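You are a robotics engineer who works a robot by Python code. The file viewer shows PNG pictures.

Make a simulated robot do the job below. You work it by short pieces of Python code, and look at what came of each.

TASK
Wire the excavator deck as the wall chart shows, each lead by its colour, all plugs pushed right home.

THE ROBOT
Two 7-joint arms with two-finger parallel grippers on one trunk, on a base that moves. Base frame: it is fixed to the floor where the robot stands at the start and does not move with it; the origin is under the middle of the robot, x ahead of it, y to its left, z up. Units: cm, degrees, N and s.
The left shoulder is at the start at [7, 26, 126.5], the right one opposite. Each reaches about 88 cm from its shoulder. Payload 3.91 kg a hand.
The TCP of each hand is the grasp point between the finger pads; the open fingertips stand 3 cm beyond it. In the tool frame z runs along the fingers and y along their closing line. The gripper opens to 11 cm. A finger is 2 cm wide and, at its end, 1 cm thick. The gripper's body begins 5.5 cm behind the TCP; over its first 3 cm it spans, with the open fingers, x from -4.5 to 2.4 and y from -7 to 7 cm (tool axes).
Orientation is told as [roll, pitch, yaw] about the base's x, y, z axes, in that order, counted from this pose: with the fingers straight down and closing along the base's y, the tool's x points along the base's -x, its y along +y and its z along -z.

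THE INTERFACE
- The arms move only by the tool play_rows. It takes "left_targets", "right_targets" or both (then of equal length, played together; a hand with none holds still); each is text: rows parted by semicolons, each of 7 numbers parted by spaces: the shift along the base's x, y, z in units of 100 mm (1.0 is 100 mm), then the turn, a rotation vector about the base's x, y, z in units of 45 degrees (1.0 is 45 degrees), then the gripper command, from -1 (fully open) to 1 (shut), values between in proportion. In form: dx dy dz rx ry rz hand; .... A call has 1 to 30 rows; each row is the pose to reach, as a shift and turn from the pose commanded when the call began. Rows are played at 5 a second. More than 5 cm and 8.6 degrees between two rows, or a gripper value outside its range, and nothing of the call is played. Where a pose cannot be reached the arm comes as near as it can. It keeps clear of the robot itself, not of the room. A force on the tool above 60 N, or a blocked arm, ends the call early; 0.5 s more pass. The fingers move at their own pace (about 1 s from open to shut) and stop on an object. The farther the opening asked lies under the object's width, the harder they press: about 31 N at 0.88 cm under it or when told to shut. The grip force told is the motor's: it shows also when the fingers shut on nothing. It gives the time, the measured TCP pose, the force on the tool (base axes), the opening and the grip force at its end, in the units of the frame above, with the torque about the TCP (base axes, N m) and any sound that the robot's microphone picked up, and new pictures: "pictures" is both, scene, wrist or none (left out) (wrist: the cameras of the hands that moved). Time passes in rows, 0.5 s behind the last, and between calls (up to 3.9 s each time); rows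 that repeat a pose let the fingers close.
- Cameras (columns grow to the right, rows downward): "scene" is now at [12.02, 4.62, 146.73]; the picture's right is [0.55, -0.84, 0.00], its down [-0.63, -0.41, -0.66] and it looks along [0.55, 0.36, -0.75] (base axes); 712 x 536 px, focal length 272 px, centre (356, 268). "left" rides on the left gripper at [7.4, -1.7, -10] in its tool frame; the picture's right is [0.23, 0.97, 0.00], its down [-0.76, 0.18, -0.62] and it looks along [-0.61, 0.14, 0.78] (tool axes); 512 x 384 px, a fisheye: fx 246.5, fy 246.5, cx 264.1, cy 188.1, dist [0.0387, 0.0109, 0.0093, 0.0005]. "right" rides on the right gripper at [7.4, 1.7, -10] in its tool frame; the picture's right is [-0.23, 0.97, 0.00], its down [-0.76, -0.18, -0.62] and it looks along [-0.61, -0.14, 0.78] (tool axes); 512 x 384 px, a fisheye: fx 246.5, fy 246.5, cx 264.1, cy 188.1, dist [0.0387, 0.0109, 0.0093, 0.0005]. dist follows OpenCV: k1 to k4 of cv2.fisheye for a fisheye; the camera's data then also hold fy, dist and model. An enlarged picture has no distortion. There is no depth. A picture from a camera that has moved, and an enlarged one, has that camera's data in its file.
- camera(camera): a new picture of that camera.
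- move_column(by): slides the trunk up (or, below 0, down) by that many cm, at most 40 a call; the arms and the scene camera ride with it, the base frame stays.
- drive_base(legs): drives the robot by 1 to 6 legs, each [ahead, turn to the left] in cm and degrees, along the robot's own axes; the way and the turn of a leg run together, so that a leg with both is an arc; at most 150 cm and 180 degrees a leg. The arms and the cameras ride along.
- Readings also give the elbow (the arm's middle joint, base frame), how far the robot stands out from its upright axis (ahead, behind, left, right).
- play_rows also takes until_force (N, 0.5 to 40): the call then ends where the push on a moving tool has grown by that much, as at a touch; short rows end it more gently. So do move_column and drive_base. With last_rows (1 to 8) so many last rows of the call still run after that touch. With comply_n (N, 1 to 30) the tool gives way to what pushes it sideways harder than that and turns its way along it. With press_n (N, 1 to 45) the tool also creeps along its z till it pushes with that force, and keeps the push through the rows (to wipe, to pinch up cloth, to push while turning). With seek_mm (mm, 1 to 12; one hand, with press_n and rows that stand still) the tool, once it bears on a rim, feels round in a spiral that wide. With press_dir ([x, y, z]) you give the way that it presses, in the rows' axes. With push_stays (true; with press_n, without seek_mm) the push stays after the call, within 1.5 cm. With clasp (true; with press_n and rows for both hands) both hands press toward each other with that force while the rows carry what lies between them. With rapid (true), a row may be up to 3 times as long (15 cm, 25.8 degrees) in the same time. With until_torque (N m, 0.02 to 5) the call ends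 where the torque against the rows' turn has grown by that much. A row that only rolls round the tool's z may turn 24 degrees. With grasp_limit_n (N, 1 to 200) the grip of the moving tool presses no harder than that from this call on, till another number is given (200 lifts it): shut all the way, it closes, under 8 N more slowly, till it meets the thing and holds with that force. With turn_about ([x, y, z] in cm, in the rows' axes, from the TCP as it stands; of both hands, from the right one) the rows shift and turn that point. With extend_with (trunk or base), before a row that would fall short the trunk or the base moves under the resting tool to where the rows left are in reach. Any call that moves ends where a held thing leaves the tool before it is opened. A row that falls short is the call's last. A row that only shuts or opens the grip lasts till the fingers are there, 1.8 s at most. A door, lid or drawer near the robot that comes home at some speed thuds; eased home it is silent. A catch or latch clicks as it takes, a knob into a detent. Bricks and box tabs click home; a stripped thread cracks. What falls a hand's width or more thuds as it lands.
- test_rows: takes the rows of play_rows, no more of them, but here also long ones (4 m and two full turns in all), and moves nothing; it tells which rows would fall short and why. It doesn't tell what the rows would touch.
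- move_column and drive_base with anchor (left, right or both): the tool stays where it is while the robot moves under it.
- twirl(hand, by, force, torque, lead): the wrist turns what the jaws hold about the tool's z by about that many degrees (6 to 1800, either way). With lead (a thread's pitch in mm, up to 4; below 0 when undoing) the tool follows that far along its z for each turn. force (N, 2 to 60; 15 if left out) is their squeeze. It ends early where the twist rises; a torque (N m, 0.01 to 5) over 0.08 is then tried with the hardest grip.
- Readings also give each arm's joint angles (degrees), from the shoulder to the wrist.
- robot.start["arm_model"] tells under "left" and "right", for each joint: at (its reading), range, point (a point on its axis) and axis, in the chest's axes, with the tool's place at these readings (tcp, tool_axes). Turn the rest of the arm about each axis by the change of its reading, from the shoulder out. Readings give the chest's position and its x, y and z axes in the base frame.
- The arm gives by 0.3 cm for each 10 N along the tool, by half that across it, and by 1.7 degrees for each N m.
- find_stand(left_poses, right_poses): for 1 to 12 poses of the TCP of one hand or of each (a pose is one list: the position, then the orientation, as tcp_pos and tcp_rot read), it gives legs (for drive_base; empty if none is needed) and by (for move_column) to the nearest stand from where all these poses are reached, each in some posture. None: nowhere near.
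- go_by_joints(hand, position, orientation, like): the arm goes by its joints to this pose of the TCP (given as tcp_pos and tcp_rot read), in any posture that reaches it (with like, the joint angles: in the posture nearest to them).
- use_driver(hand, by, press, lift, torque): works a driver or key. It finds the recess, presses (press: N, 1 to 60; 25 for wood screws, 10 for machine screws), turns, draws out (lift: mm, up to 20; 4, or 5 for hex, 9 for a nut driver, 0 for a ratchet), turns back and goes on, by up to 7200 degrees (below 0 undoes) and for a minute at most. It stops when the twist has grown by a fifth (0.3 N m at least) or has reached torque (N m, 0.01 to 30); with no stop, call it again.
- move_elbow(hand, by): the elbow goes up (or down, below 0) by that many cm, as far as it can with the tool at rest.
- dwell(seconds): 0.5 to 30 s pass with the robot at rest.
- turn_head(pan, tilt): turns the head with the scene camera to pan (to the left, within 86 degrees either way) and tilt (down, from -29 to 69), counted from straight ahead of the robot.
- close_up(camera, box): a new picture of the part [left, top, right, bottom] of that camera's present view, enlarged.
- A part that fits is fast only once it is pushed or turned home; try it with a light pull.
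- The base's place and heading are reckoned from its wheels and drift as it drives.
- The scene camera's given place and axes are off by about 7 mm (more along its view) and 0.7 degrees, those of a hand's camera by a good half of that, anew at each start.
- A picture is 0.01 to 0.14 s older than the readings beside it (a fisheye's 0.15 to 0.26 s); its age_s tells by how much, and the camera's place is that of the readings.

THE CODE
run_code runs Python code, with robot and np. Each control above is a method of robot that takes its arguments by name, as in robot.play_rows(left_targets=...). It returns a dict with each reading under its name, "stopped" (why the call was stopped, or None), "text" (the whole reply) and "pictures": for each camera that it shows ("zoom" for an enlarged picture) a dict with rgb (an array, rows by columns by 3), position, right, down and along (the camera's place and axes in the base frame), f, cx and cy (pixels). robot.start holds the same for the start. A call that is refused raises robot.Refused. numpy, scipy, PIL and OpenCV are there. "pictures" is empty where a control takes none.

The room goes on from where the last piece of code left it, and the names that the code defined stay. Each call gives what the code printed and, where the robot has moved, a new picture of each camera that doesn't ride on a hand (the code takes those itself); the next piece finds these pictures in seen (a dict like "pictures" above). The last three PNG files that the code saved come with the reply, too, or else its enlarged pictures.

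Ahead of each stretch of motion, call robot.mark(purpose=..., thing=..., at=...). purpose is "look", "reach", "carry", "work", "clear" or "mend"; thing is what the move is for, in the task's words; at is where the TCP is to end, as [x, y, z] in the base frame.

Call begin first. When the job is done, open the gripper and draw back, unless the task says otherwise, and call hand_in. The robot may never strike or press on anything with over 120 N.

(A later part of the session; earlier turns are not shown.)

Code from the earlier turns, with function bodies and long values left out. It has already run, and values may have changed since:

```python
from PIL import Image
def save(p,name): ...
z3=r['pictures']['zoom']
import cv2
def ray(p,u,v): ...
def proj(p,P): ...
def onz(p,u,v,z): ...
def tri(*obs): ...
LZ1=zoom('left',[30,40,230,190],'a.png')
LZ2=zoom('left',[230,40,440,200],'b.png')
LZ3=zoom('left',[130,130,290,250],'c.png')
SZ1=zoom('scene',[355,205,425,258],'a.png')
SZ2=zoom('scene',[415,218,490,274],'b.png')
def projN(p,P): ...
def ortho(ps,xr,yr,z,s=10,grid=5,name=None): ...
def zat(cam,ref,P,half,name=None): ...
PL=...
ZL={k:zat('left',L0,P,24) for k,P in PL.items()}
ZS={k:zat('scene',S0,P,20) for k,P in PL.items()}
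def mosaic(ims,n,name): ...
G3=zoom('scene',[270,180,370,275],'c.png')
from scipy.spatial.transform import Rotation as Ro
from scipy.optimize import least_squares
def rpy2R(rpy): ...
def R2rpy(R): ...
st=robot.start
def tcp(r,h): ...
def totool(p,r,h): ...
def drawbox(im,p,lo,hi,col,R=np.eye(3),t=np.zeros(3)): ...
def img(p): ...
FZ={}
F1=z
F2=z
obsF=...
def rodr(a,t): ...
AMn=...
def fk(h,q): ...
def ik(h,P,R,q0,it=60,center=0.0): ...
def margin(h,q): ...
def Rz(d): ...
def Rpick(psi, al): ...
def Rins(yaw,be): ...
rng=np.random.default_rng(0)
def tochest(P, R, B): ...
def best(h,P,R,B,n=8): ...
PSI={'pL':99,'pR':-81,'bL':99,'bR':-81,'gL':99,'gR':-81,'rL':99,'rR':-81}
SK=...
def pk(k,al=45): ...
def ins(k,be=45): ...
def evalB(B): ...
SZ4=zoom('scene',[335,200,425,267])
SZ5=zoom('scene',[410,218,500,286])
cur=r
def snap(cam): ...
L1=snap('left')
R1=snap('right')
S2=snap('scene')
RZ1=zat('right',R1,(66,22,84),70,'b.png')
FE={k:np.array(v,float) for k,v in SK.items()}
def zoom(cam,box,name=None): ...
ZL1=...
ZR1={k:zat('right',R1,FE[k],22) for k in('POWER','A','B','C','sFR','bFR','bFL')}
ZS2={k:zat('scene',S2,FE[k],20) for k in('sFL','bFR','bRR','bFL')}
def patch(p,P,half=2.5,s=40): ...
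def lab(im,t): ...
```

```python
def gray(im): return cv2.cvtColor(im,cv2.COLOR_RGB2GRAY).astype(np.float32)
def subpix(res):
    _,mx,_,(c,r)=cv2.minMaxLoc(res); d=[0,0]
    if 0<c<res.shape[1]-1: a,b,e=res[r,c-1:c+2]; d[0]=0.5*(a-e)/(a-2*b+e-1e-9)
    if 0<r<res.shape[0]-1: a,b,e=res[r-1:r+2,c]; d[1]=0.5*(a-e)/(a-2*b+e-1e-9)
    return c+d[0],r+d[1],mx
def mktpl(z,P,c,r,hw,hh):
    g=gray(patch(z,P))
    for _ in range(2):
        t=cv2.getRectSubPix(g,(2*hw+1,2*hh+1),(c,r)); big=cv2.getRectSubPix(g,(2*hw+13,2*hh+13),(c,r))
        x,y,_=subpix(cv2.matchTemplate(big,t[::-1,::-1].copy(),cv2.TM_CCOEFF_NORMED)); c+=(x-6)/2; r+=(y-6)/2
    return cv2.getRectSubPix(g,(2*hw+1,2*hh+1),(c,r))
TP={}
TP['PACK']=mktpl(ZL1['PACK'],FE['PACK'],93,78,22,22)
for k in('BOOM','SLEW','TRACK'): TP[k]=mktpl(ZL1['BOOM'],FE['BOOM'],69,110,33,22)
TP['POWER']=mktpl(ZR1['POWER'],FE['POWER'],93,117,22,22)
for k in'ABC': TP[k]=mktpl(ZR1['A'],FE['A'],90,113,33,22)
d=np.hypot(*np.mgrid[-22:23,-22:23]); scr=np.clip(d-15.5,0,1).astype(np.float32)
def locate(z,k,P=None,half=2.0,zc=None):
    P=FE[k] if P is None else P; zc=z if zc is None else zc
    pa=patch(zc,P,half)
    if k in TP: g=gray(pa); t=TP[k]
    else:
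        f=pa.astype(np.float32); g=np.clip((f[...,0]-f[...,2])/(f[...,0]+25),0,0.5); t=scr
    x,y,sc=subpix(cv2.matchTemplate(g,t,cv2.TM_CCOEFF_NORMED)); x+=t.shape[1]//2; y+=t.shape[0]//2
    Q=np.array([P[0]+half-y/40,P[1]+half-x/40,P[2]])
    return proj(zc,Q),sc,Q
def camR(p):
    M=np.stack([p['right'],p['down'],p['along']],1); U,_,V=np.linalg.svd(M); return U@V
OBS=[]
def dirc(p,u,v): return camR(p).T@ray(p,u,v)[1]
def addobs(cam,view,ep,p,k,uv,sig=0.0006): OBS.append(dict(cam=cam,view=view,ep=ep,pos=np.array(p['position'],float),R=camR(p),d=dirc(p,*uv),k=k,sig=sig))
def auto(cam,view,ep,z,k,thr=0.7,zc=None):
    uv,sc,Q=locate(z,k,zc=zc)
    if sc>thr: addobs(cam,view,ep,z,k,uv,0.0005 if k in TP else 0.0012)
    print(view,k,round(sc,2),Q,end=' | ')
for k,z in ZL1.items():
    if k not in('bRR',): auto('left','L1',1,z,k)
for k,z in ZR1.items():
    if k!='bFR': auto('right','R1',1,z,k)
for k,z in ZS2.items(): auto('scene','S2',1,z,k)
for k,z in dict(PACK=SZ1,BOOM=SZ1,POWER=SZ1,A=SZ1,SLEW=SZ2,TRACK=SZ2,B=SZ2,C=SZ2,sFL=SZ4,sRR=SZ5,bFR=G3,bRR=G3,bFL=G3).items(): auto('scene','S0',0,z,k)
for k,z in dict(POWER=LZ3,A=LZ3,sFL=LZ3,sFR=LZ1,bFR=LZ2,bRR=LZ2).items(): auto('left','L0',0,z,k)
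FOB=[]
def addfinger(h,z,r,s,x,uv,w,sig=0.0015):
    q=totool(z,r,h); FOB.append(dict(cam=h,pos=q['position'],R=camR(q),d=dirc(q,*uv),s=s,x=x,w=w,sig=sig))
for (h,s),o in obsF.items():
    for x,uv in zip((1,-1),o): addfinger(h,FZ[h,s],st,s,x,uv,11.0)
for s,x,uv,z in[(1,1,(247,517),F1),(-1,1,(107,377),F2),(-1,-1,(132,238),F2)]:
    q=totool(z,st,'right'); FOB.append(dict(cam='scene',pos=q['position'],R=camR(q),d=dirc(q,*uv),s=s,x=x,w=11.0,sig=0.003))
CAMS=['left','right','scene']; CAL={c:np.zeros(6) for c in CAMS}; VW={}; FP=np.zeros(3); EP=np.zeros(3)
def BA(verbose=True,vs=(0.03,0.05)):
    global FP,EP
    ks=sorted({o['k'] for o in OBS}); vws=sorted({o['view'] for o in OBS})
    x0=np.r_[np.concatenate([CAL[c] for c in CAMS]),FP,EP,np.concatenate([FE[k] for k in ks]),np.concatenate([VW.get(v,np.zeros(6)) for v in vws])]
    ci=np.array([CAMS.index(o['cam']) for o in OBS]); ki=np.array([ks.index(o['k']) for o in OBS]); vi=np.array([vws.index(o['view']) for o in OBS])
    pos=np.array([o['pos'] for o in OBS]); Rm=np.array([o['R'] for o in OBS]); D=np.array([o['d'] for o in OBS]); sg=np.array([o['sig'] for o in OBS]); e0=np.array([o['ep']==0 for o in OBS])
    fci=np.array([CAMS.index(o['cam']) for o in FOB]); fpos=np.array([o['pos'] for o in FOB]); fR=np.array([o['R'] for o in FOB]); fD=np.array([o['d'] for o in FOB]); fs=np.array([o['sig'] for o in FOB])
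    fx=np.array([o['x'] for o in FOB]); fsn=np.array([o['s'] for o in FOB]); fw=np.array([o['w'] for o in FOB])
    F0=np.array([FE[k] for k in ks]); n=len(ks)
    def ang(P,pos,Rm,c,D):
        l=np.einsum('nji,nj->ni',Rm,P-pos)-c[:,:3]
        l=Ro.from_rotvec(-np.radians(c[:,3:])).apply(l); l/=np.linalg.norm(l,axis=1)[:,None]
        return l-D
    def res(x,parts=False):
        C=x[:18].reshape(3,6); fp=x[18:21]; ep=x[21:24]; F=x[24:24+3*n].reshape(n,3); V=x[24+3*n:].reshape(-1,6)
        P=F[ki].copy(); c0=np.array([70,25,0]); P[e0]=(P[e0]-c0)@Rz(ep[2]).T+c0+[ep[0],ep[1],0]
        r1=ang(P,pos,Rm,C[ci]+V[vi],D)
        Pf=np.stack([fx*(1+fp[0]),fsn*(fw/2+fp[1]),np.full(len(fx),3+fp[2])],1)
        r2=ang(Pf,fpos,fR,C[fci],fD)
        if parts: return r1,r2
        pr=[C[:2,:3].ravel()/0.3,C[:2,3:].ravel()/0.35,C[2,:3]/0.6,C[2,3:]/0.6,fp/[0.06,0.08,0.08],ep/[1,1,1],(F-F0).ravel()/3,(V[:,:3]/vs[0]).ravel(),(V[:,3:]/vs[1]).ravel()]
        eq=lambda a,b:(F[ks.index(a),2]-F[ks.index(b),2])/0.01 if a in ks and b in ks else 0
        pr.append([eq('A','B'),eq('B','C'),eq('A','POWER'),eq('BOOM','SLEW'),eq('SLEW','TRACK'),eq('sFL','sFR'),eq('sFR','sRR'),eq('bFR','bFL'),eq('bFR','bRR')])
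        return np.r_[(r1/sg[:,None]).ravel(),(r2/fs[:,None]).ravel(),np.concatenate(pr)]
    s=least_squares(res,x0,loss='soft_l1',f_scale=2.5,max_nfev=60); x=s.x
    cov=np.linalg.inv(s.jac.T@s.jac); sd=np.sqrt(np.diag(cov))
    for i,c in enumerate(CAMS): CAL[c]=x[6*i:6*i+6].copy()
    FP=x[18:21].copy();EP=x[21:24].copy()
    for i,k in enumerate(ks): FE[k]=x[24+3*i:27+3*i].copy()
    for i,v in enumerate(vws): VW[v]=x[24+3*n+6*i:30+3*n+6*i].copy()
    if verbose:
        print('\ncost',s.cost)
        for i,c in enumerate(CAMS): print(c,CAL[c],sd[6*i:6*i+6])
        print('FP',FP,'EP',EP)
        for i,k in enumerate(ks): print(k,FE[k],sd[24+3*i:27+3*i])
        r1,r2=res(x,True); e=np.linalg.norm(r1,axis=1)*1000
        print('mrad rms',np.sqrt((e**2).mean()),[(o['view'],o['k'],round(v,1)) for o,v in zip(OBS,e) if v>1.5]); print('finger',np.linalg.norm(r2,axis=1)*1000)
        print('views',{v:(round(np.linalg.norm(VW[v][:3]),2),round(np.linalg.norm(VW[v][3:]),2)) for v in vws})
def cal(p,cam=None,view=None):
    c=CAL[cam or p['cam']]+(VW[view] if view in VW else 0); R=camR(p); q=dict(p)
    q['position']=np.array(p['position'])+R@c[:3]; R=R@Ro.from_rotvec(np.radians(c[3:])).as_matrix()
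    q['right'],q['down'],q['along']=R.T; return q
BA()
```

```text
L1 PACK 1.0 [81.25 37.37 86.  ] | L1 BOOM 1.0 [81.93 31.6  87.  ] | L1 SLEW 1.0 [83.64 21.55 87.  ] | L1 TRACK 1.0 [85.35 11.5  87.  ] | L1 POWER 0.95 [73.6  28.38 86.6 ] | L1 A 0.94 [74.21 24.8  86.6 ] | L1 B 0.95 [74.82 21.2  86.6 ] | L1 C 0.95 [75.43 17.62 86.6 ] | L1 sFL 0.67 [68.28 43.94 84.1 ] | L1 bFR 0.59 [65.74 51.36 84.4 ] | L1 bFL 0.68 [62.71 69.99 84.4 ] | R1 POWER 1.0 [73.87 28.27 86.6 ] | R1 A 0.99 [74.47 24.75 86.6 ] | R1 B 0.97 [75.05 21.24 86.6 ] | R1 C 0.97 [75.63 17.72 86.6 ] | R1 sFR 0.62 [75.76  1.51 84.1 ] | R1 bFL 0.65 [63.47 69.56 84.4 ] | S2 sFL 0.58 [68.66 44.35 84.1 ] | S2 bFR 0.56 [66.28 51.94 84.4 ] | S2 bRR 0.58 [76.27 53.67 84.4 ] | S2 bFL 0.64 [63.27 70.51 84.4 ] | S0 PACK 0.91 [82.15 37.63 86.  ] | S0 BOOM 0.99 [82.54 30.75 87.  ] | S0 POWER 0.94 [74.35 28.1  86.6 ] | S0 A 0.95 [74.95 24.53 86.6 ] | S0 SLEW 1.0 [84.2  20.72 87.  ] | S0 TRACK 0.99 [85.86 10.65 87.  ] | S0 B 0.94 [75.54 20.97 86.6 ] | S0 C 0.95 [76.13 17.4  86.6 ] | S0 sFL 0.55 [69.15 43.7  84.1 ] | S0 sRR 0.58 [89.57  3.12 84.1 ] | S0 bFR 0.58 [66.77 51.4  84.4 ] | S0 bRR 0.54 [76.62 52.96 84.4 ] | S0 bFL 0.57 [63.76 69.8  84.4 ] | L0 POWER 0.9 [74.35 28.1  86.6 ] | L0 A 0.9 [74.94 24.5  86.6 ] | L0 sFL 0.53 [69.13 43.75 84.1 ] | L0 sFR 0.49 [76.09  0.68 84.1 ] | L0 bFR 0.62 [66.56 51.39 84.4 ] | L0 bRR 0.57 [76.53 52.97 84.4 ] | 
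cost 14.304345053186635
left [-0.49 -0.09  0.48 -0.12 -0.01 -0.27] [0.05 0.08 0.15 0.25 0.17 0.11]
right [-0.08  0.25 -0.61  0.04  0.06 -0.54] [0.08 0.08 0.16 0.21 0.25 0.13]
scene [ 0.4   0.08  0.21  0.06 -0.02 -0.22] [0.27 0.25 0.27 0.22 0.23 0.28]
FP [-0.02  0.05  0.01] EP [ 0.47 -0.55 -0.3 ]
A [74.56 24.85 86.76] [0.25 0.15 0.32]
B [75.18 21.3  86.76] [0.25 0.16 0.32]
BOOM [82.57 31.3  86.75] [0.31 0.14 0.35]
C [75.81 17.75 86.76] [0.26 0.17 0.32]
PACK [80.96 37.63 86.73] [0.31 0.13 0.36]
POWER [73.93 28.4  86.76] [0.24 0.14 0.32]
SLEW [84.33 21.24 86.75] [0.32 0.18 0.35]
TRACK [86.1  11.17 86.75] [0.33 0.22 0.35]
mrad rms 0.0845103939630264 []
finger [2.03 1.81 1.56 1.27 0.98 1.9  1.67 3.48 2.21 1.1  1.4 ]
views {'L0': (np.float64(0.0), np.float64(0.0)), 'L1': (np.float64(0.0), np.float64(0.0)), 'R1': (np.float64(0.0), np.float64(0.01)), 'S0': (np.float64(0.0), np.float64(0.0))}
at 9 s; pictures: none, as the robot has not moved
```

```python
def Bof(r): return (r['chest position'][0],r['chest position'][1],np.degrees(np.arctan2(r['chest axes'][0][1],r['chest axes'][0][0])),r['chest position'][2])
B=Bof(cur); print(B)
def allsol(h,P,R,B,n=120):
    Pc,Rc=tochest(P,R,B); rg=AMn[h]['rg']; out=[]
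    for i in range(n):
        q,e=ik(h,Pc,Rc,rng.uniform(rg[:,0],rg[:,1]))
        if e<0.1 and all(abs(q-o).max()>14 for o in out): out.append(q)
    out.sort(key=lambda q:q[2]); return out
for nm,(P,R) in dict(pR=pk('pR'),bR=pk('bR'),SLEW=ins('SLEW')).items():
    print(nm)
    for q in allsol('left',P,R,B): print(q.round(0),fk('left',q)[2][3].round(0))
```

```text
(13.48, 14.14, np.float64(10.748116988613488), 126.55)
pR
[  84.   34. -135.  114.   -4.   -3. -119.] [39. 46. -6.]
[  76.   39. -120.  114.  -16.   -4. -123.] [37. 48. -9.]
[  58.   43.  -92.  113.  -36.   -6. -128.] [ 32.  50. -16.]
[  49.   42.  -77.  113.  -46.   -7. -131.] [ 30.  49. -19.]
[  36.   38.  -55.  112.  -62.  -11. -135.] [ 27.  47. -24.]
[  28.   32.  -40.  110.  -75.  -14. -137.] [ 25.  44. -28.]
[ 89. -20. 146. 110.  83. -17. -98.] [43. 15. -3.]
bR
[  90.  -11. -146.   90.   10.   -7.  -83.] [44. 17. -2.]
[  84.   -4. -132.   91.   -3.   -7.  -93.] [44. 21. -6.]
[  73.    3. -112.   90.  -22.   -9. -106.] [ 43.  25. -12.]
[  58.    5.  -87.   88.  -42.  -15. -120.] [ 39.  27. -20.]
[  45.    3.  -67.   85.  -56.  -24. -132.] [ 35.  25. -26.]
[  36.   -2.  -50.   83.  -68.  -33. -141.] [ 31.  22. -29.]
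[  29.   -9.  -34.   81.  -77.  -44. -150.] [ 27.  19. -31.]
SLEW
[  84.  -16. -123.   53.  -46.  -30.  160.] [42. 13. -6.]
[  74.  -10. -100.   53.  -46.  -45.  137.] [ 42.  17. -10.]
[ 68.  -7. -86.  55. -41. -55. 120.] [ 41.  18. -14.]
[ 61.  -6. -75.  58. -31. -62. 101.] [ 40.  19. -18.]
[ 54.  -6. -66.  60. -17. -66.  81.] [ 38.  19. -21.]
[ 49.  -8. -60.  61.  -1. -68.  60.] [ 36.  18. -23.]
[ 43. -13. -52.  60.  20. -66.  32.] [ 33.  15. -25.]
[ 41. -17. -46.  58.  31. -62.  17.] [ 32.  13. -26.]
[ 39. -22. -38.  56.  38. -57.   3.] [ 30.  10. -25.]
at 9 s; pictures: none, as the robot has not moved
```

```python
from scipy.ndimage import map_coordinates, gaussian_filter
DIM=dict(L=2.0,W=1.6,T=1.2,l=0.8,w=1.0,t=0.4)
def boxes(D,red=False):
    b=[(np.array([-D['L'],-D['W']/2,-D['T']/2]),np.array([0,D['W']/2,D['T']/2]))]
    if not red: b.append((np.array([0,-D['w']/2,-D['t']/2]),np.array([D['l'],D['w']/2,D['t']/2])))
    return b
def hitbox(o,P,lo,hi,eps=0.02):
    d=P-o; d=np.where(abs(d)<1e-9,1e-9,d); t1=(lo+eps-o)/d; t2=(hi-eps-o)/d
    tn=np.minimum(t1,t2).max(-1); tf=np.maximum(t1,t2).min(-1)
    return (tn<tf)&(tn<0.999)&(tf>0),(tn<tf)
def edge_samples(p,P,R,D,occ=(),red=False,n=7):
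    o=R.T@(p['position']-P); bs=boxes(D,red); S=[]
    for bi,(lo,hi) in enumerate(bs):
        for ax in range(3):
            j,k=[i for i in range(3) if i!=ax]
            for sj in(0,1):
                for sk in(0,1):
                    vj=(o[j]>hi[j]) if sj else (o[j]<lo[j]); vk=(o[k]>hi[k]) if sk else (o[k]<lo[k])
                    if not(vj or vk): continue
                    sil=vj!=vk
                    if not sil: continue
                    if bi==1 and ax!=0 and sj==0: continue
                    for s in np.linspace(0.15,0.85,n):
                        if bi==0 and ax==0 and s<0.55: continue   # ribs
                        f=np.zeros(3); f[ax]=s; f[j]=sj; f[k]=sk; X=lo+f*(hi-lo)
                        if any(hitbox(o,X,*b)[0] for i,b in enumerate(bs) if i!=bi): continue
                        if hitbox(o,X,np.array([-D['L']-1.2,-.4,-.4]),np.array([-D['L'],.4,.4]))[1]: continue
                        if red and hitbox(o,X,np.array([0,-.35,-.35]),np.array([1.1,.35,.35]))[0]: continue
                        Xw=P+R@X
                        if any(hitbox(Ro_.T@(p['position']-t_),Ro_.T@(Xw-t_),l_,h_,eps=-0.03)[0] for t_,Ro_,l_,h_ in occ): continue
                        S.append((bi,f,ax))
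    return S
def spts(S,P,R,D,red,rb=0.03):
    bs=boxes(D,red); X=[];E=[]
    for bi,f,ax in S:
        lo,hi=bs[bi]; r=rb if bi==0 else 0.01
        X.append(lo+r+f*(hi-lo-2*r)); E.append(np.eye(3)[ax])
    return P+np.array(X)@R.T,np.array(E)@R.T
def pj(p,X): return np.stack(projN(p,X),-1)
def fitplug(views,P,R,free=(0,1,2,3,4,5),dims=(),red=False,occ=(),D=None,rng_cm=(0.35,0.2,0.12,0.08),prior=(1,1,1,20,20,20),frame=np.eye(3)):
    D=dict(D or DIM); P0=np.array(P,float); R0_=R.copy(); x=np.zeros(len(free)+len(dims)); D0=dict(D)
    ims=[np.stack([gaussian_filter(np.sqrt(np.asarray(v['rgb'],float)[...,c]+4),1.2) for c in range(3)],0) for v in views]
    def un(x):
        y=np.zeros(6); y[list(free)]=x[:len(free)]; Dd=dict(D0)
        for i,k in enumerate(dims): Dd[k]=D0[k]+x[len(free)+i]
        return P0+frame@y[:3],Ro.from_rotvec(frame@np.radians(y[3:])).as_matrix()@R0_,Dd,y
    for rc in rng_cm:
        P,R,D,_=un(x); M=[]
        for v,im in zip(views,ims):
            S=edge_samples(v,P,R,D,occ,red)
            if not S: continue
            X,E=spts(S,P,R,D,red); uv=pj(v,X); t=pj(v,X+0.01*E)-uv; t/=np.linalg.norm(t,axis=1)[:,None]; nn=np.stack([-t[:,1],t[:,0]],1)
            sc=v['f']/((P-v['position'])@v['along']); ss=np.arange(-rc*sc,rc*sc+.01,0.5)
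            prof=0
            for dt in(-0.04*sc,0,0.04*sc):
                Q=uv[:,None]+ss[None,:,None]*nn[:,None]+dt*t[:,None]
                prof=prof+np.stack([map_coordinates(im[c],[Q[...,1],Q[...,0]],order=1,mode='nearest') for c in range(3)],-1)/3
            g=np.gradient(prof,axis=1); ch=np.linalg.norm(g-g.mean(-1,keepdims=True),axis=-1); lu=abs(g.mean(-1))
            isb=np.array([s[0]==0 for s in S])[:,None]
            mag=np.where(isb,ch+0.15*lu,lu+0.3*ch)*np.exp(-0.5*(ss/(rc*sc))**2)[None]
            i=mag.argmax(1); ok=(i>0)&(i<len(ss)-1)&(mag.max(1)>0.03)&(uv>3).all(1)&(uv<np.array(im.shape[:0:-1])-3).all(1)
            M.append((v,S,uv+ss[i][:,None]*nn,nn,ok,sc))
        def res(x):
            P,R,D,y=un(x); r=[y/np.array(prior)*0.02]
            for v,S,m,nn,ok,sc in M:
                X,_=spts(S,P,R,D,red); r.append((((pj(v,X)-m)*nn).sum(1)/sc)[ok])
            return np.concatenate(r)
        s=least_squares(res,x,loss='cauchy',f_scale=max(0.02,rc/6)); x=s.x
    P,R,D,y=un(x); return P,R,D,y,float(np.median(abs(s.fun[6:])))
def overlay(v,P,R,D=None,red=False,size=400,half=2.6,extra=None):
    im=img(v); im=(255*(im/255.)**0.8).astype(np.uint8); c=proj(v,P+R@[-0.6,0,0]); sc=v['f']/((P-v['position'])@v['along']); k=size/(2*half*sc)
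    im=cv2.warpAffine(im,np.array([[k,0,size/2-k*c[0]],[0,k,size/2-k*c[1]]]),(size,size),flags=cv2.INTER_CUBIC)
    q=dict(v); q['f']=v['f']*k; q['cx']=k*(v['cx']-c[0])+size/2; q['cy']=k*(v['cy']-c[1])+size/2
    for lo,hi in boxes(D or DIM,red): drawbox(im,q,lo,hi,(255,255,0),R,P)
    if red: drawbox(im,q,(0,-.25,-.25),(1.0,.25,.25),(255,255,0),R,P)
    if extra: extra(im,q)
    return im
def Rflat(psi): return Rz(psi)
def ep1(q):
    c0=np.array([70,25,0]); Q=Rz(-EP[2]); q=dict(q); q['position']=Q@(q['position']-c0-[EP[0],EP[1],0])+c0
    for k in('right','down','along'): q[k]=Q@q[k]
    return q
VIS={'pL':'LlSs','pR':'LrSs','bL':'LlrSs','bR':'Lrs','gL':'LlSs','gR':'lrS','rL':'LlSs','rR':'lrS'}
PV={}
for k,P in PL.items():
    v=[]
    for c in VIS[k]:
        if c=='L': v.append(ep1(cal(ZL[k],'left','L0')))
        if c=='S': v.append(ep1(cal(ZS[k],'scene','S0')))
        if c=='l': v.append(cal(zat('left',L1,P,24),view='L1'))
        if c=='r': v.append(cal(zat('right',R1,P,24),view='R1'))
        if c=='s': v.append(cal(zat('scene',S2,P,20),view='S2'))
    PV[k]=v
PP={};ims=[]
for k in PL:
    R=Rflat(PSI[k]); P=np.array(PL[k])+R@[1,0,0]+[-0.3,0.3,0]; P[2]=84.3
    P,R,D,y,e=fitplug(PV[k],P,R,free=(0,1,2,5),red=k[0]=='r',rng_cm=(0.6,0.4,0.25,0.15))
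    P,R,D,y,e=fitplug(PV[k],P,R,free=(0,1,2,5),dims=('L','W','T')+(() if k[0]=='r' else ('l','w','t')),red=k[0]=='r',rng_cm=(0.2,0.12,0.08))
    PP[k]=(P,R); print(k,P,round(np.degrees(np.arctan2(R[1,0],R[0,0])),1),{a:round(float(b),2) for a,b in D.items()},round(e,3))
    ims+=[lab(overlay(v,P,R,D,k[0]=='r',size=260),k) for v in PV[k][:3]]
mosaic(ims,6,'a.png')
```

```text
pL [44.64 64.87 84.46] 99.6 {'L': 1.89, 'W': 1.43, 'T': 1.36, 'l': 0.75, 'w': 0.98, 't': 0.61} 0.008
pR [51.02 28.52 84.36] -80.1 {'L': 1.97, 'W': 1.38, 'T': 1.34, 'l': 0.8, 'w': 0.98, 't': 0.43} 0.011
bL [52.79 41.7  84.38] 98.4 {'L': 2.01, 'W': 1.39, 'T': 1.3, 'l': 0.79, 'w': 0.97, 't': 0.45} 0.014
bR [58.61  4.97 84.27] -80.4 {'L': 2.0, 'W': 1.4, 'T': 1.3, 'l': 0.8, 'w': 0.96, 't': 0.44} 0.008
gL [57.63 62.25 84.44] 96.8 {'L': 1.98, 'W': 1.37, 'T': 1.29, 'l': 0.77, 'w': 1.07, 't': 0.55} 0.016
gR [63.98 25.8  84.36] -79.5 {'L': 1.99, 'W': 1.39, 'T': 1.27, 'l': 0.8, 'w': 0.97, 't': 0.43} 0.007
rL [62.04 52.48 84.41] 97.6 {'L': 1.97, 'W': 1.36, 'T': 1.34, 'l': 0.8, 'w': 1.0, 't': 0.4} 0.009
rR [68.03 15.92 84.38] -80.0 {'L': 2.02, 'W': 1.4, 'T': 1.27, 'l': 0.8, 'w': 1.0, 't': 0.4} 0.004
at 9 s; pictures: a.png
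```

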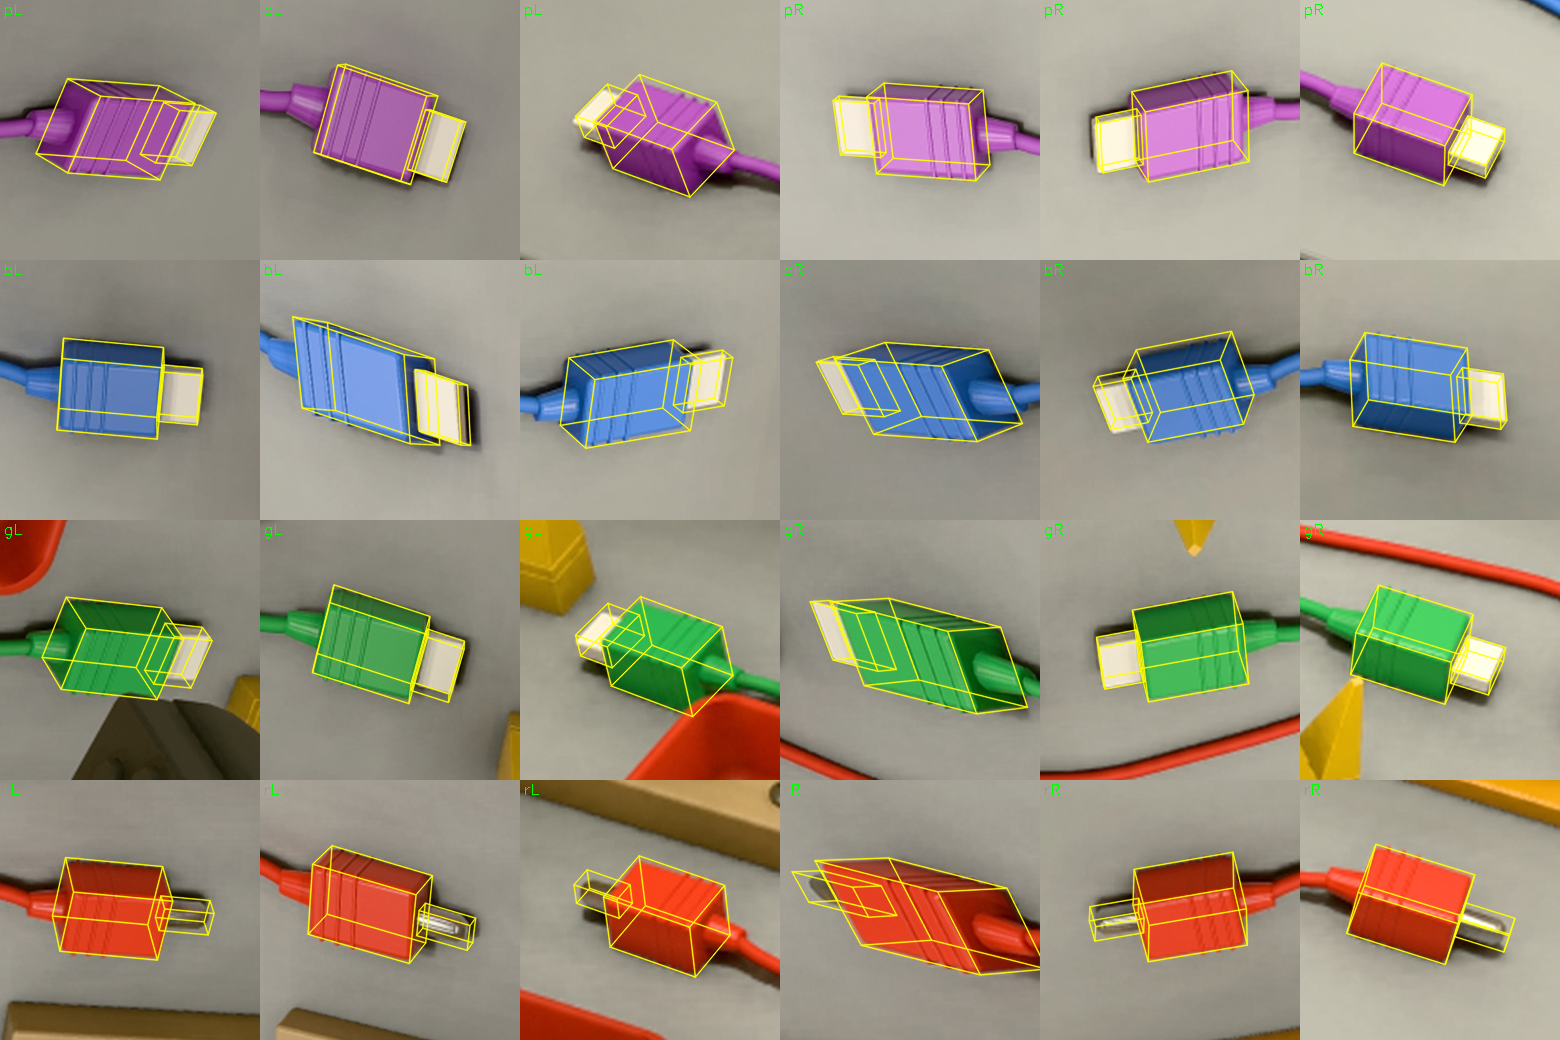

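```python
DIM=dict(L=2.0,W=1.4,T=1.3,l=0.8,w=0.97,t=0.44)
for k in PL:
    P,R,D,y,e=fitplug(PV[k],*PP[k],free=(0,1,2,5),red=k[0]=='r',rng_cm=(0.15,0.1,0.08)); PP[k]=(P,R); print(k,P,round(np.degrees(np.arctan2(R[1,0],R[0,0])),1))
def psi_of(R): return np.degrees(np.arctan2(R[1,0],R[0,0]))
def grasp_pose(F,psi,al=45,ac=-1.65,hc=-0.53):
    R=Rpick(psi,al); a=Rz(psi)[:,0]; c=np.array(F)+ac*a+[0,0,hc]
    return c+R[:,0]-3*R[:,2],R
YD=np.degrees(np.arctan2(*(FE['TRACK']-FE['BOOM'])[[0,1]]*[1,-1])); print('deck yaw',YD)
for nm,h,P,R in [('wait','right',(66,0,100),Rins(YD,45)),('catch','right',(62,28,95),Rins(YD,45)),('C','right',FE['C']+[-1.6,0,3],Rins(YD,45))]:
    print(nm)
    for q in allsol(h,P,R,B,60): print(q.round(0),fk(h,q)[2][3].round(0))
Pg,Rg=grasp_pose(PP['pR'][0],psi_of(PP['pR'][1])); print(Pg,R2rpy(Rg))
for q in allsol('left',Pg+[0,2,11],Rg,B,60): print(q.round(0),fk('left',q)[2][3].round(0))
```

```text
pL [44.63 64.89 84.45] 99.2
pR [51.02 28.51 84.35] -79.8
bL [52.79 41.7  84.38] 98.6
bR [58.61  4.97 84.27] -80.5
gL [57.58 62.24 84.45] 99.5
gR [63.98 25.8  84.35] -79.3
rL [62.04 52.5  84.4 ] 98.8
rR [68.03 15.92 84.37] -80.0
deck yaw 9.9579329734227
wait
[  72.   42. -119.  138.   81.  -97.   31.] [ 35. -49. -11.]
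[  29.   38.  -54.  137.   40. -100.   23.] [ 24. -47. -27.]
[  12.   15.  -18.  137.    8. -101.   17.] [ 17. -35. -35.]
[  10.  -14.   12.  137.  -27. -101.    9.] [ 16. -17. -36.]
catch
[  97.  -21. -123.  100.  -81.  -38. -141.] [ 41. -10.   2.]
[  59.    1. -102.  104.   54. -107.   50.] [ 39. -24. -20.]
[  49.    4.  -85.  106.   20. -104.   66.] [ 36. -25. -24.]
[  40.    1.  -66.  106.  -18. -104.   84.] [ 32. -24. -28.]
[  29.  -11.  -41.  102.  -70. -110.  109.] [ 27. -17. -31.]
C
[  97.   -4. -140.   96.  -47.  -42. -168.] [ 45. -21.   2.]
[  77.   12. -103.   94.  -64.  -58.  165.] [ 43. -31.  -9.]
[ 67.  15. -87.  93. -66. -65. 152.] [ 41. -33. -15.]
[ 54.  16. -68.  94. -63. -74. 130.] [ 38. -34. -21.]
[ 34.  12. -59.  98.  24. -81.  36.] [ 29. -32. -30.]
[ 32.  10. -58.  97.  38. -81.  22.] [ 29. -30. -31.]
[ 43.  16. -57.  97. -41. -80.  99.] [ 33. -34. -26.]
[ 38.  16. -56.  98. -17. -82.  74.] [ 31. -34. -28.]
[ 29.   3. -54.  95.  58. -77.  -4.] [ 27. -26. -32.]
[ 19. -20. -23.  94.  64. -59. -46.] [ 21. -12. -32.]
[50.48 31.52 86.65] [ -0.    45.   100.22]
[ 106.   38. -144.  127.   -3.   -1. -108.] [37. 48.  6.]
[  92.   47. -118.  127.  -24.   -1. -110.] [35. 52. -1.]
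[  75.   50.  -92.  127.  -41.   -2. -111.] [33. 53. -7.]
[  60.   49.  -70.  127.  -56.   -3. -112.] [ 31.  52. -13.]
[  44.   41.  -44.  126.  -76.   -4. -113.] [ 29.  49. -20.]
at 9 s; pictures: none, as the robot has not moved
```

```python
def fkw(h,q,B):
    p,R,pts,_=fk(h,q); Q=Rz(B[2]); o=np.array([B[0],B[1],B[3]]); return Q@p+o,Q@R,pts@Q.T+o
def ikw(h,P,R,q0,B,center=0.0):
    return ik(h,*tochest(P,R,B),q0,center=center)
def showpath(h,q0,q1,n=8):
    for s in np.linspace(0,1,n):
        q=np.array(q0)*(1-s)+np.array(q1)*s; p,R,pts=fkw(h,q,B); print(p.round(0),'z',R[:,2].round(1),'x',R[:,0].round(1),'elbow',pts[3].round(0),'wrist',pts[5].round(0))
WR=np.array([67,-1,100.])
qR,e=ikw('right',WR,Rins(YD,45),[35,35,-60,130,20,-100,30],B); print(qR,e)
showpath('right',cur['right_joint angles'],qR)
qL,e=ikw('left',Pg+[0,2,11],Rg,[70,50,-85,127,-45,-2,-111],B); print(qL,e)
showpath('left',cur['left_joint angles'],qL)
```

```text
[ 24.85  35.09 -46.9  136.18  41.48 -99.72  15.16] 0.000710699167033679
[ 45.  18. 118.] z [-0. -0. -1.] x [-1.  -0.2  0. ] elbow [ 57.  -4. 147.] wrist [ 45.  18. 137.]
[ 41.  26. 118.] z [-0.2  0.5 -0.9] x [-0.9  0.1  0.3] elbow [ 61.  -6. 139.] wrist [ 46.  17. 134.]
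[ 41.  32. 123.] z [-0.3  0.8 -0.5] x [-0.6  0.2  0.8] elbow [ 63.  -9. 130.] wrist [ 47.  16. 132.]
[ 47.  33. 129.] z [-0.1  1.  -0. ] x [0.2 0.  1. ] elbow [ 63. -12. 122.] wrist [ 49.  14. 130.]
[ 57.  29. 130.] z [0.3 0.9 0.2] x [ 0.7 -0.4  0.6] elbow [ 60. -15. 113.] wrist [ 51.  11. 127.]
[ 67.  20. 124.] z [0.7 0.7 0.1] x [ 0.7 -0.7 -0.2] elbow [ 56. -19. 107.] wrist [ 53.   7. 123.]
[ 71.   9. 113.] z [ 0.9  0.4 -0.3] x [ 0.  -0.6 -0.8] elbow [ 51. -23. 101.] wrist [ 54.   2. 118.]
[ 67.  -1. 100.] z [ 0.7  0.1 -0.7] x [-0.7 -0.1 -0.7] elbow [ 44. -27.  98.] wrist [ 54.  -3. 113.]
[  70.13   50.06  -85.41  127.11  -45.73   -2.06 -111.55] 0.005095803566470233
[ 53.  62. 115.] z [-0.  0. -1.] x [-1.  -0.2  0. ] elbow [ 30.  66. 151.] wrist [ 53.  62. 134.]
[ 47.  70. 115.] z [ 0.1 -0.  -1. ] x [-1.   0.2 -0.1] elbow [ 20.  71. 149.] wrist [ 45.  71. 134.]
[ 43.  73. 110.] z [ 0.2 -0.1 -1. ] x [-0.7  0.6 -0.3] elbow [ 13.  75. 143.] wrist [ 38.  76. 129.]
[ 42.  71. 104.] z [ 0.3 -0.3 -0.9] x [-0.2  0.9 -0.4] elbow [ 10.  78. 135.] wrist [ 36.  76. 121.]
[44. 63. 99.] z [ 0.4 -0.5 -0.8] x [ 0.4  0.9 -0.3] elbow [ 11.  79. 126.] wrist [ 37.  72. 114.]
[48. 53. 96.] z [ 0.3 -0.6 -0.7] x [0.9 0.4 0.1] elbow [ 17.  78. 119.] wrist [ 41.  65. 110.]
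[50. 43. 97.] z [ 0.2 -0.7 -0.7] x [ 0.8 -0.2  0.5] elbow [ 26.  76. 116.] wrist [ 46.  56. 110.]
[50. 34. 98.] z [ 0.1 -0.7 -0.7] x [ 0.1 -0.7  0.7] elbow [ 35.  72. 118.] wrist [ 48.  47. 111.]
at 9 s; pictures: none, as the robot has not moved
```

```python
def brief(r):
    for h in('left','right'): print(h,r[h+'_tcp_pos'],r[h+'_tcp_rot'],'F',r[h+'_ft_force'],'w',r[h+'_width'],'g',r[h+'_grip_force'],'q',r[h+'_joint angles'])
    print('t',r['t'],'stopped',r['stopped'],'chest',r['chest position'],[l for l in r['text'].split('\n') if not l.startswith(('left_','right_','t:','trunk tr','robot x','stands','chest','head'))])
fl=lambda v:[round(float(x),3) for x in v]
robot.mark(purpose='reach',thing='purple lead, second plug (ready pose)',at=fl(WR))
r=robot.go_by_joints(hand='right',position=fl(WR),orientation=fl(R2rpy(Rins(YD,45))),like=[40,40,-72,136,52,-99,22]); brief(r)
robot.mark(purpose='reach',thing='purple lead, first plug',at=fl(Pg))
r=robot.go_by_joints(hand='left',position=fl(Pg+[0,2,11]),orientation=fl(R2rpy(Rg)),like=fl(qL)); brief(r); cur=r
L2=snap('left');R2=snap('right');S3=snap('scene')
mosaic([L2['rgb'],R2['rgb']],2,'a.png')
```

```text
left [53.05, 62.16, 115.1] [0.0, 0.0, 10.8] F [-0.4, -0.3, 0.1] w 11.0 g 0.1 q [-32.2, 143.4, 22.0, 110.7, -51.8, 31.9, 148.0]
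right [67.0, -0.97, 99.92] [0.0, -45.0, 10.1] F [0.3, 0.5, -0.3] w 11.0 g 0.1 q [35.7, 41.3, -64.8, 136.3, 55.5, -99.1, 16.3]
t 12.9 stopped None chest [13.48, 14.11, 126.55] []
left [50.44, 33.42, 97.63] [-0.1, 44.9, 100.3] F [-0.4, -0.2, -0.7] w 11.0 g 0.0 q [68.3, 49.8, -82.4, 127.3, -47.9, -2.5, -111.2]
right [66.91, -0.93, 99.95] [-0.2, -45.2, 10.3] F [0.6, 0.2, 0.2] w 11.0 g 0.1 q [36.0, 41.4, -64.8, 136.5, 55.2, -99.2, 16.6]
t 18.2 stopped None chest [13.38, 14.21, 126.42] []
at 18 s; pictures: scene, a.png
```

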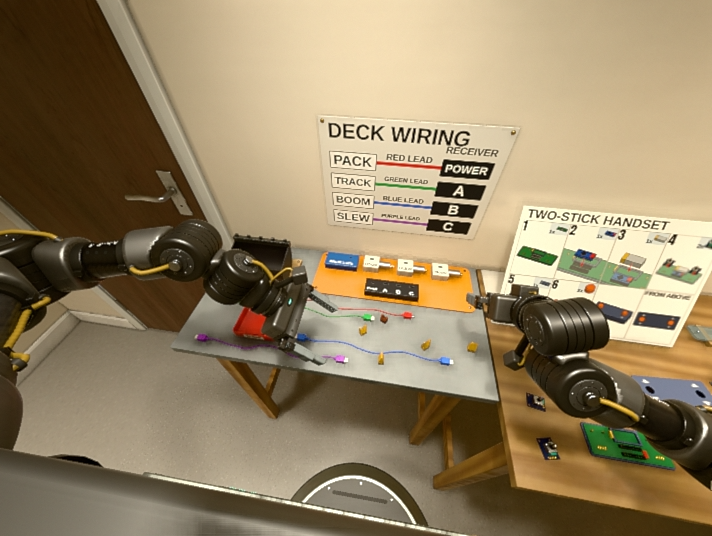

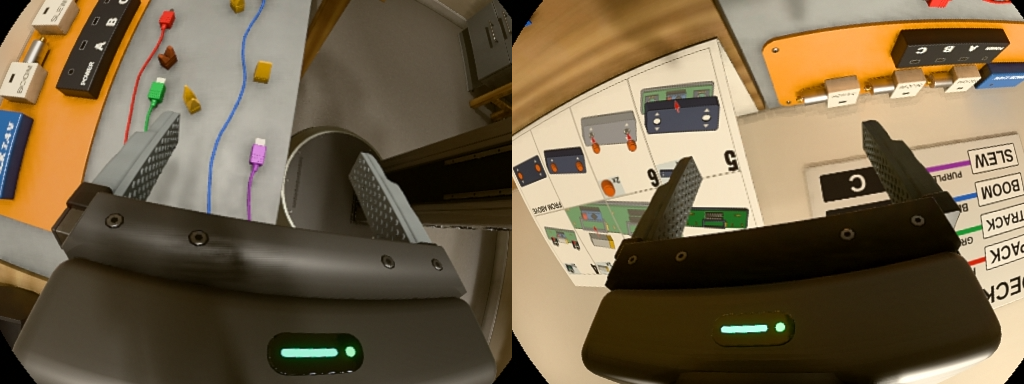

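```python
def inview(ref,cam,P,m=6):
    W,H=(712,536) if cam=='scene' else (512,384); u,v=proj(ref,P); return m<u<W-m and m<v<H-m and (np.array(P)-ref['position'])@ref['along']>0
def zcm(cam,ref,P,cm=2.5):
    d=np.linalg.norm(np.array(P)-ref['position']); return zat(cam,cal(ref,cam),P,max(16,ref['f']*cm/d))
def addsock(cam,view,ref,ks,thr=0.8):
    ims=[]
    for k in ks:
        if not inview(ref,cam,FE[k]): continue
        z=zcm(cam,ref,FE[k]); auto(cam,view,1,z,k,thr,zc=cal(z)); ims.append(lab(patch(cal(z),FE[k],2),view+k))
    return ims
def addplug(cam,view,ep,z,k):
    zc=cal(z,cam,view); zc=ep1(zc) if ep==0 else zc
    P,R=PP[k]; d=P-zc['position']; d/=np.linalg.norm(d); e1=np.cross(d,[0.3,0.2,1]); e1/=np.linalg.norm(e1); fr=np.stack([e1,np.cross(d,e1),d],1)
    P2,R2_,_,y,e=fitplug([zc],P,R,free=(0,1),red=k[0]=='r',frame=fr,rng_cm=(0.35,0.2,0.12,0.08))
    FE.setdefault(k,P.copy()); addobs(cam,view,ep,z,k,proj(zc,P2),max(0.0007,0.025/np.linalg.norm(P-zc['position'])))
    return lab(overlay(zc,P2,R2_,red=k[0]=='r',size=160),view+k)
ims=addsock('left','L2',L2,SK)+addsock('right','R2',R2,SK)+addsock('scene','S3',S3,SK)
for k in PL:
    for c in VIS[k]:
        if c=='L': addplug('left','L0',0,ZL[k],k)
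        if c=='S': addplug('scene','S0',0,ZS[k],k)
        if c in'lrs':
            v=PV[k][VIS[k].index(c)]; cam,view,ref={'l':('left','L1',L1),'r':('right','R1',R1),'s':('scene','S2',S2)}[c]
            raw=dict(v); raw.update({a:ref[a] for a in('position','right','down','along')}); addplug(cam,view,1,raw,k)
ZP={}
for k in('pR','gR','rR'):
    ZP[k]=zcm('left',L2,PP[k][0]); ims.append(addplug('left','L2',1,ZP[k],k))
for k in('pR','gR','rR','bR','pL'): ims.append(addplug('scene','S3',1,zcm('scene',S3,PP[k][0]),k))
mosaic(ims,8,'a.png'); BA()
```

```text
L2 BOOM 0.99 [83.37 30.98 86.75] | L2 SLEW 0.99 [85.11 20.8  86.75] | L2 POWER 0.93 [74.55 28.05 86.76] | L2 A 0.9 [75.16 24.47 86.76] | L2 B 0.91 [75.77 20.88 86.76] | L2 C 0.88 [76.4  17.3  86.76] | R2 PACK 0.91 [81.19 37.87 86.73] | R2 BOOM 1.0 [82.84 31.54 86.75] | R2 SLEW 0.99 [84.66 21.45 86.75] | R2 TRACK 0.99 [86.48 11.32 86.75] | R2 POWER 0.93 [74.12 28.61 86.76] | R2 A 0.93 [74.76 25.05 86.76] | R2 B 0.92 [75.38 21.49 86.76] | R2 C 0.91 [76.02 17.92 86.76] | S3 PACK 0.95 [81.01 37.59 86.73] | S3 BOOM 1.0 [82.6  31.25 86.75] | S3 SLEW 1.0 [84.34 21.17 86.75] | S3 TRACK 1.0 [86.08 11.08 86.75] | S3 POWER 0.97 [73.96 28.35 86.76] | S3 A 0.96 [74.57 24.79 86.76] | S3 B 0.96 [75.19 21.23 86.76] | S3 C 0.95 [75.8  17.67 86.76] | 
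cost 117.15115776714997
left [-0.43 -0.19  0.6  -0.45 -0.14 -0.51] [0.03 0.05 0.06 0.09 0.08 0.07]
right [-0.09  0.15 -0.49 -0.27  0.08 -0.42] [0.03 0.05 0.06 0.1  0.08 0.07]
scene [ 0.32  0.46  0.44  0.48  0.1  -0.44] [0.13 0.12 0.08 0.1  0.1  0.08]
FP [-0.02  0.01  0.02] EP [ 0.45 -0.52 -0.18]
A [74.8  24.83 86.9 ] [0.05 0.04 0.06]
B [75.42 21.3  86.9 ] [0.05 0.04 0.06]
BOOM [82.83 31.29 86.92] [0.07 0.04 0.07]
C [76.05 17.76 86.89] [0.06 0.04 0.06]
PACK [81.24 37.63 86.88] [0.07 0.05 0.08]
POWER [74.17 28.37 86.9 ] [0.05 0.04 0.07]
SLEW [84.6  21.26 86.92] [0.07 0.04 0.07]
TRACK [86.38 11.18 86.92] [0.08 0.04 0.07]
bL [53.07 41.67 84.35] [0.05 0.04 0.09]
bR [58.83  5.09 84.47] [0.08 0.06 0.13]
gL [57.87 62.21 84.38] [0.07 0.05 0.13]
gR [64.37 25.91 84.19] [0.07 0.05 0.11]
pL [44.92 64.84 84.33] [0.06 0.06 0.13]
pR [51.39 28.56 84.06] [0.04 0.04 0.09]
rL [62.31 52.48 84.4 ] [0.06 0.04 0.11]
rR [68.33 15.94 84.45] [0.06 0.04 0.08]
mrad rms 1.566467995413746 [('L2', 'POWER', np.float64(1.8)), ('L0', 'pR', np.float64(2.7)), ('L1', 'gR', np.float64(4.0)), ('L2', 'pR', np.float64(9.6)), ('L2', 'gR', np.float64(8.4))]
finger [1.65 2.53 0.48 2.5  0.72 2.24 1.09 4.1  4.97 1.47 1.74]
views {'L0': (np.float64(0.01), np.float64(0.03)), 'L1': (np.float64(0.02), np.float64(0.1)), 'L2': (np.float64(0.03), np.float64(0.26)), 'R1': (np.float64(0.02), np.float64(0.06)), 'R2': (np.float64(0.02), np.float64(0.04)), 'S0': (np.float64(0.01), np.float64(0.05)), 'S2': (np.float64(0.01), np.float64(0.03)), 'S3': (np.float64(0.01), np.float64(0.05))}
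at 18 s; pictures: a.png
```

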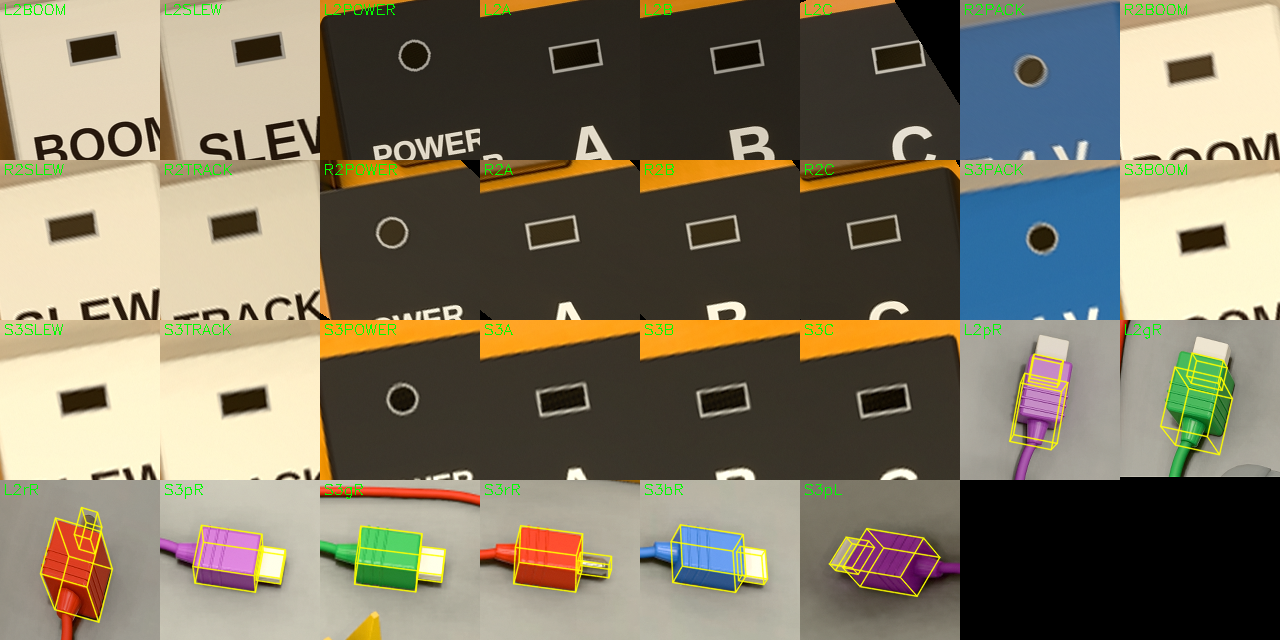

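```python
OBS[:]=[o for o in OBS if not(o['view']=='L2' and o['k'] in PL)]
BA(False)
for k in PL: PP[k]=(FE[k].copy(),PP[k][1])
ims=[addplug('left','L2',1,ZP[k],k) for k in ZP]
mosaic(ims,3,'a.png'); BA()
```

```text
cost 33.91102494508246
left [-0.46 -0.01  0.49 -0.26 -0.06 -0.41] [0.03 0.05 0.06 0.09 0.08 0.06]
right [-0.08  0.28 -0.54 -0.21  0.04 -0.51] [0.03 0.06 0.06 0.1  0.08 0.07]
scene [ 0.56  0.36  0.4   0.43 -0.07 -0.45] [0.12 0.13 0.08 0.1  0.1  0.08]
FP [-0.03 -0.02 -0.2 ] EP [ 0.38 -0.43 -0.32]
A [74.78 24.81 86.97] [0.05 0.04 0.06]
B [75.39 21.27 86.97] [0.05 0.04 0.06]
BOOM [82.81 31.27 86.99] [0.06 0.04 0.07]
C [76.02 17.73 86.97] [0.05 0.04 0.06]
PACK [81.21 37.6  86.94] [0.07 0.04 0.08]
POWER [74.15 28.35 86.97] [0.05 0.04 0.06]
SLEW [84.56 21.23 87.  ] [0.07 0.04 0.07]
TRACK [86.35 11.16 87.  ] [0.08 0.04 0.07]
bL [53.04 41.58 84.42] [0.05 0.04 0.09]
bR [58.85  5.04 84.6 ] [0.07 0.06 0.13]
gL [57.84 62.21 84.4 ] [0.06 0.05 0.13]
gR [64.23 25.75 84.51] [0.05 0.04 0.08]
pL [44.85 64.83 84.35] [0.06 0.06 0.13]
pR [51.3  28.39 84.46] [0.04 0.04 0.08]
rL [62.29 52.44 84.43] [0.06 0.04 0.11]
rR [68.29 15.89 84.52] [0.06 0.04 0.08]
mrad rms 0.2850668526964998 []
finger [2.52 2.02 1.34 1.77 1.36 1.96 1.72 3.54 3.4  0.25 0.89]
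views {'L0': (np.float64(0.01), np.float64(0.03)), 'L1': (np.float64(0.03), np.float64(0.08)), 'L2': (np.float64(0.06), np.float64(0.05)), 'R1': (np.float64(0.01), np.float64(0.03)), 'R2': (np.float64(0.02), np.float64(0.03)), 'S0': (np.float64(0.01), np.float64(0.04)), 'S2': (np.float64(0.0), np.float64(0.02)), 'S3': (np.float64(0.01), np.float64(0.03))}
at 18 s; pictures: a.png
```

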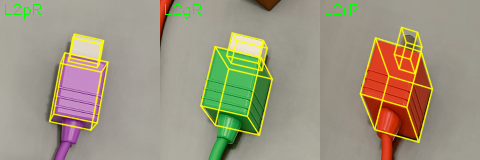

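```python
from scipy.interpolate import PchipInterpolator
from scipy.spatial.transform import Slerp
GR={'left':-1.,'right':-1.}
gw=lambda w:float(np.clip(1-w/5.5,-1,1))
def rows(h,seq):
    P0,R0_=tcp(cur,h); out=[]
    for P,R,g in seq:
        d=(np.array(P)-P0)/10; rv=np.degrees(Ro.from_matrix(R@R0_.T).as_rotvec())/45
        out.append(' '.join('%.4f'%x for x in (*d,*rv,g)))
    return '; '.join(out)
def ease(n,a=0.3,b=0.3):
    t=(np.arange(n)+0.5)/n; v=np.minimum(1,np.minimum(t/max(a,1e-6),(1-t)/max(b,1e-6))); return np.cumsum(v)/v.sum()
def line(h,P,R=None,n=None,g=None,via=(),vmax=3.0,wmax=7.0,a=0.3,b=0.3,start=None,gspan=(0,0.7)):
    P0,R0_=tcp(cur,h) if start is None else start[:2]; R=R0_ if R is None else R; g0=GR[h] if start is None else start[2]; g=g0 if g is None else g
    pts=np.array([P0,*via,P],float); d=np.r_[0,np.cumsum(np.linalg.norm(np.diff(pts,axis=0),axis=1)+1e-6)]
    from scipy.interpolate import CubicSpline
    f=CubicSpline(d/d[-1],pts,bc_type='natural'); ang=np.degrees(Ro.from_matrix(R@R0_.T).magnitude())
    if n is None: n=max(2,int(np.ceil(max(d[-1]/vmax,ang/wmax)/(1-(a+b)/2))))
    sl=Slerp([0,1],Ro.from_matrix([R0_,R]))
    return [(f(min(s,1)),sl(min(s,1)).as_matrix(),g0+(g-g0)*np.clip(((i+1)/n-gspan[0])/(gspan[1]-gspan[0]),0,1)) for i,s in enumerate(ease(n,a,b))]
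def play(left=None,right=None,test=False,quiet=False,**kw):
    global cur
    n=max(len(left or[]),len(right or[])); a={}
    for h,s in(('left',left),('right',right)):
        if s: s=list(s)+[s[-1]]*(n-len(s)); a[h+'_targets']=rows(h,s)
    if test: r=robot.test_rows(**a); print(r['text']); return r
    r=robot.play_rows(**a,**kw); cur=r
    for h,s in(('left',left),('right',right)):
        if s: GR[h]=s[-1][2]
    if not quiet: brief(r)
    return r
PSI['pR']=psi_of(PP['pR'][1])
Pg,Rg=grasp_pose(FE['pR'],-80.0); print(Pg)
robot.mark(purpose='reach',thing='purple lead, first plug',at=fl(Pg))
play(left=line('left',Pg+[0,0,1.6],Rg,g=gw(3.0),vmax=2.5))
L3=snap('left'); z=zcm('left',L3,FE['pR'],3.2); ZP3=z
zc=cal(z); P,R,D,y,e=fitplug([zc],FE['pR'],Rz(-80),free=(0,1,2,5)); print(P,psi_of(R),y,e)
def fingers(h,r,w=None):
    P,R=tcp(r,h); w=r[h+'_width'] if w is None else w
    return [(P,R,np.array([-1,w/2,-5.5]),np.array([1,w/2+1.1,3.])),(P,R,np.array([-1,-w/2-1.1,-5.5]),np.array([1,-w/2,3.]))]
def drawf(h,r):
    def f(im,q):
        for t,R,lo,hi in fingers(h,r): drawbox(im,q,[lo[0],lo[1],0],hi,(0,255,255),R,t)
    return f
Image.fromarray(overlay(zc,P,R,size=800,half=3.4,extra=drawf('left',cur))).save('a.png')
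```

```text
[50.76 31.41 86.76]
left [50.76, 31.49, 88.34] [0.1, 45.0, 99.9] F [-0.6, -0.6, 0.5] w 2.99 g 0.0 q [57.8, 44.8, -87.0, 116.6, -40.3, -6.6, -125.2]
right [66.91, -0.92, 99.93] [-0.1, -45.0, 10.3] F [-0.4, -0.2, -0.3] w 11.0 g 0.0 q [35.7, 41.3, -64.9, 136.3, 55.3, -99.0, 16.5]
t 19.8 stopped None chest [13.4, 14.19, 126.54] ["left joints allow a turn about the tool's z of: [50.0, -300.0]"]
[51.39 28.23 84.1 ] -80.23673784932784 [ 0.09 -0.16 -0.36  0.    0.   -0.24] 0.008581612426877631
at 20 s; pictures: scene, a.png
```

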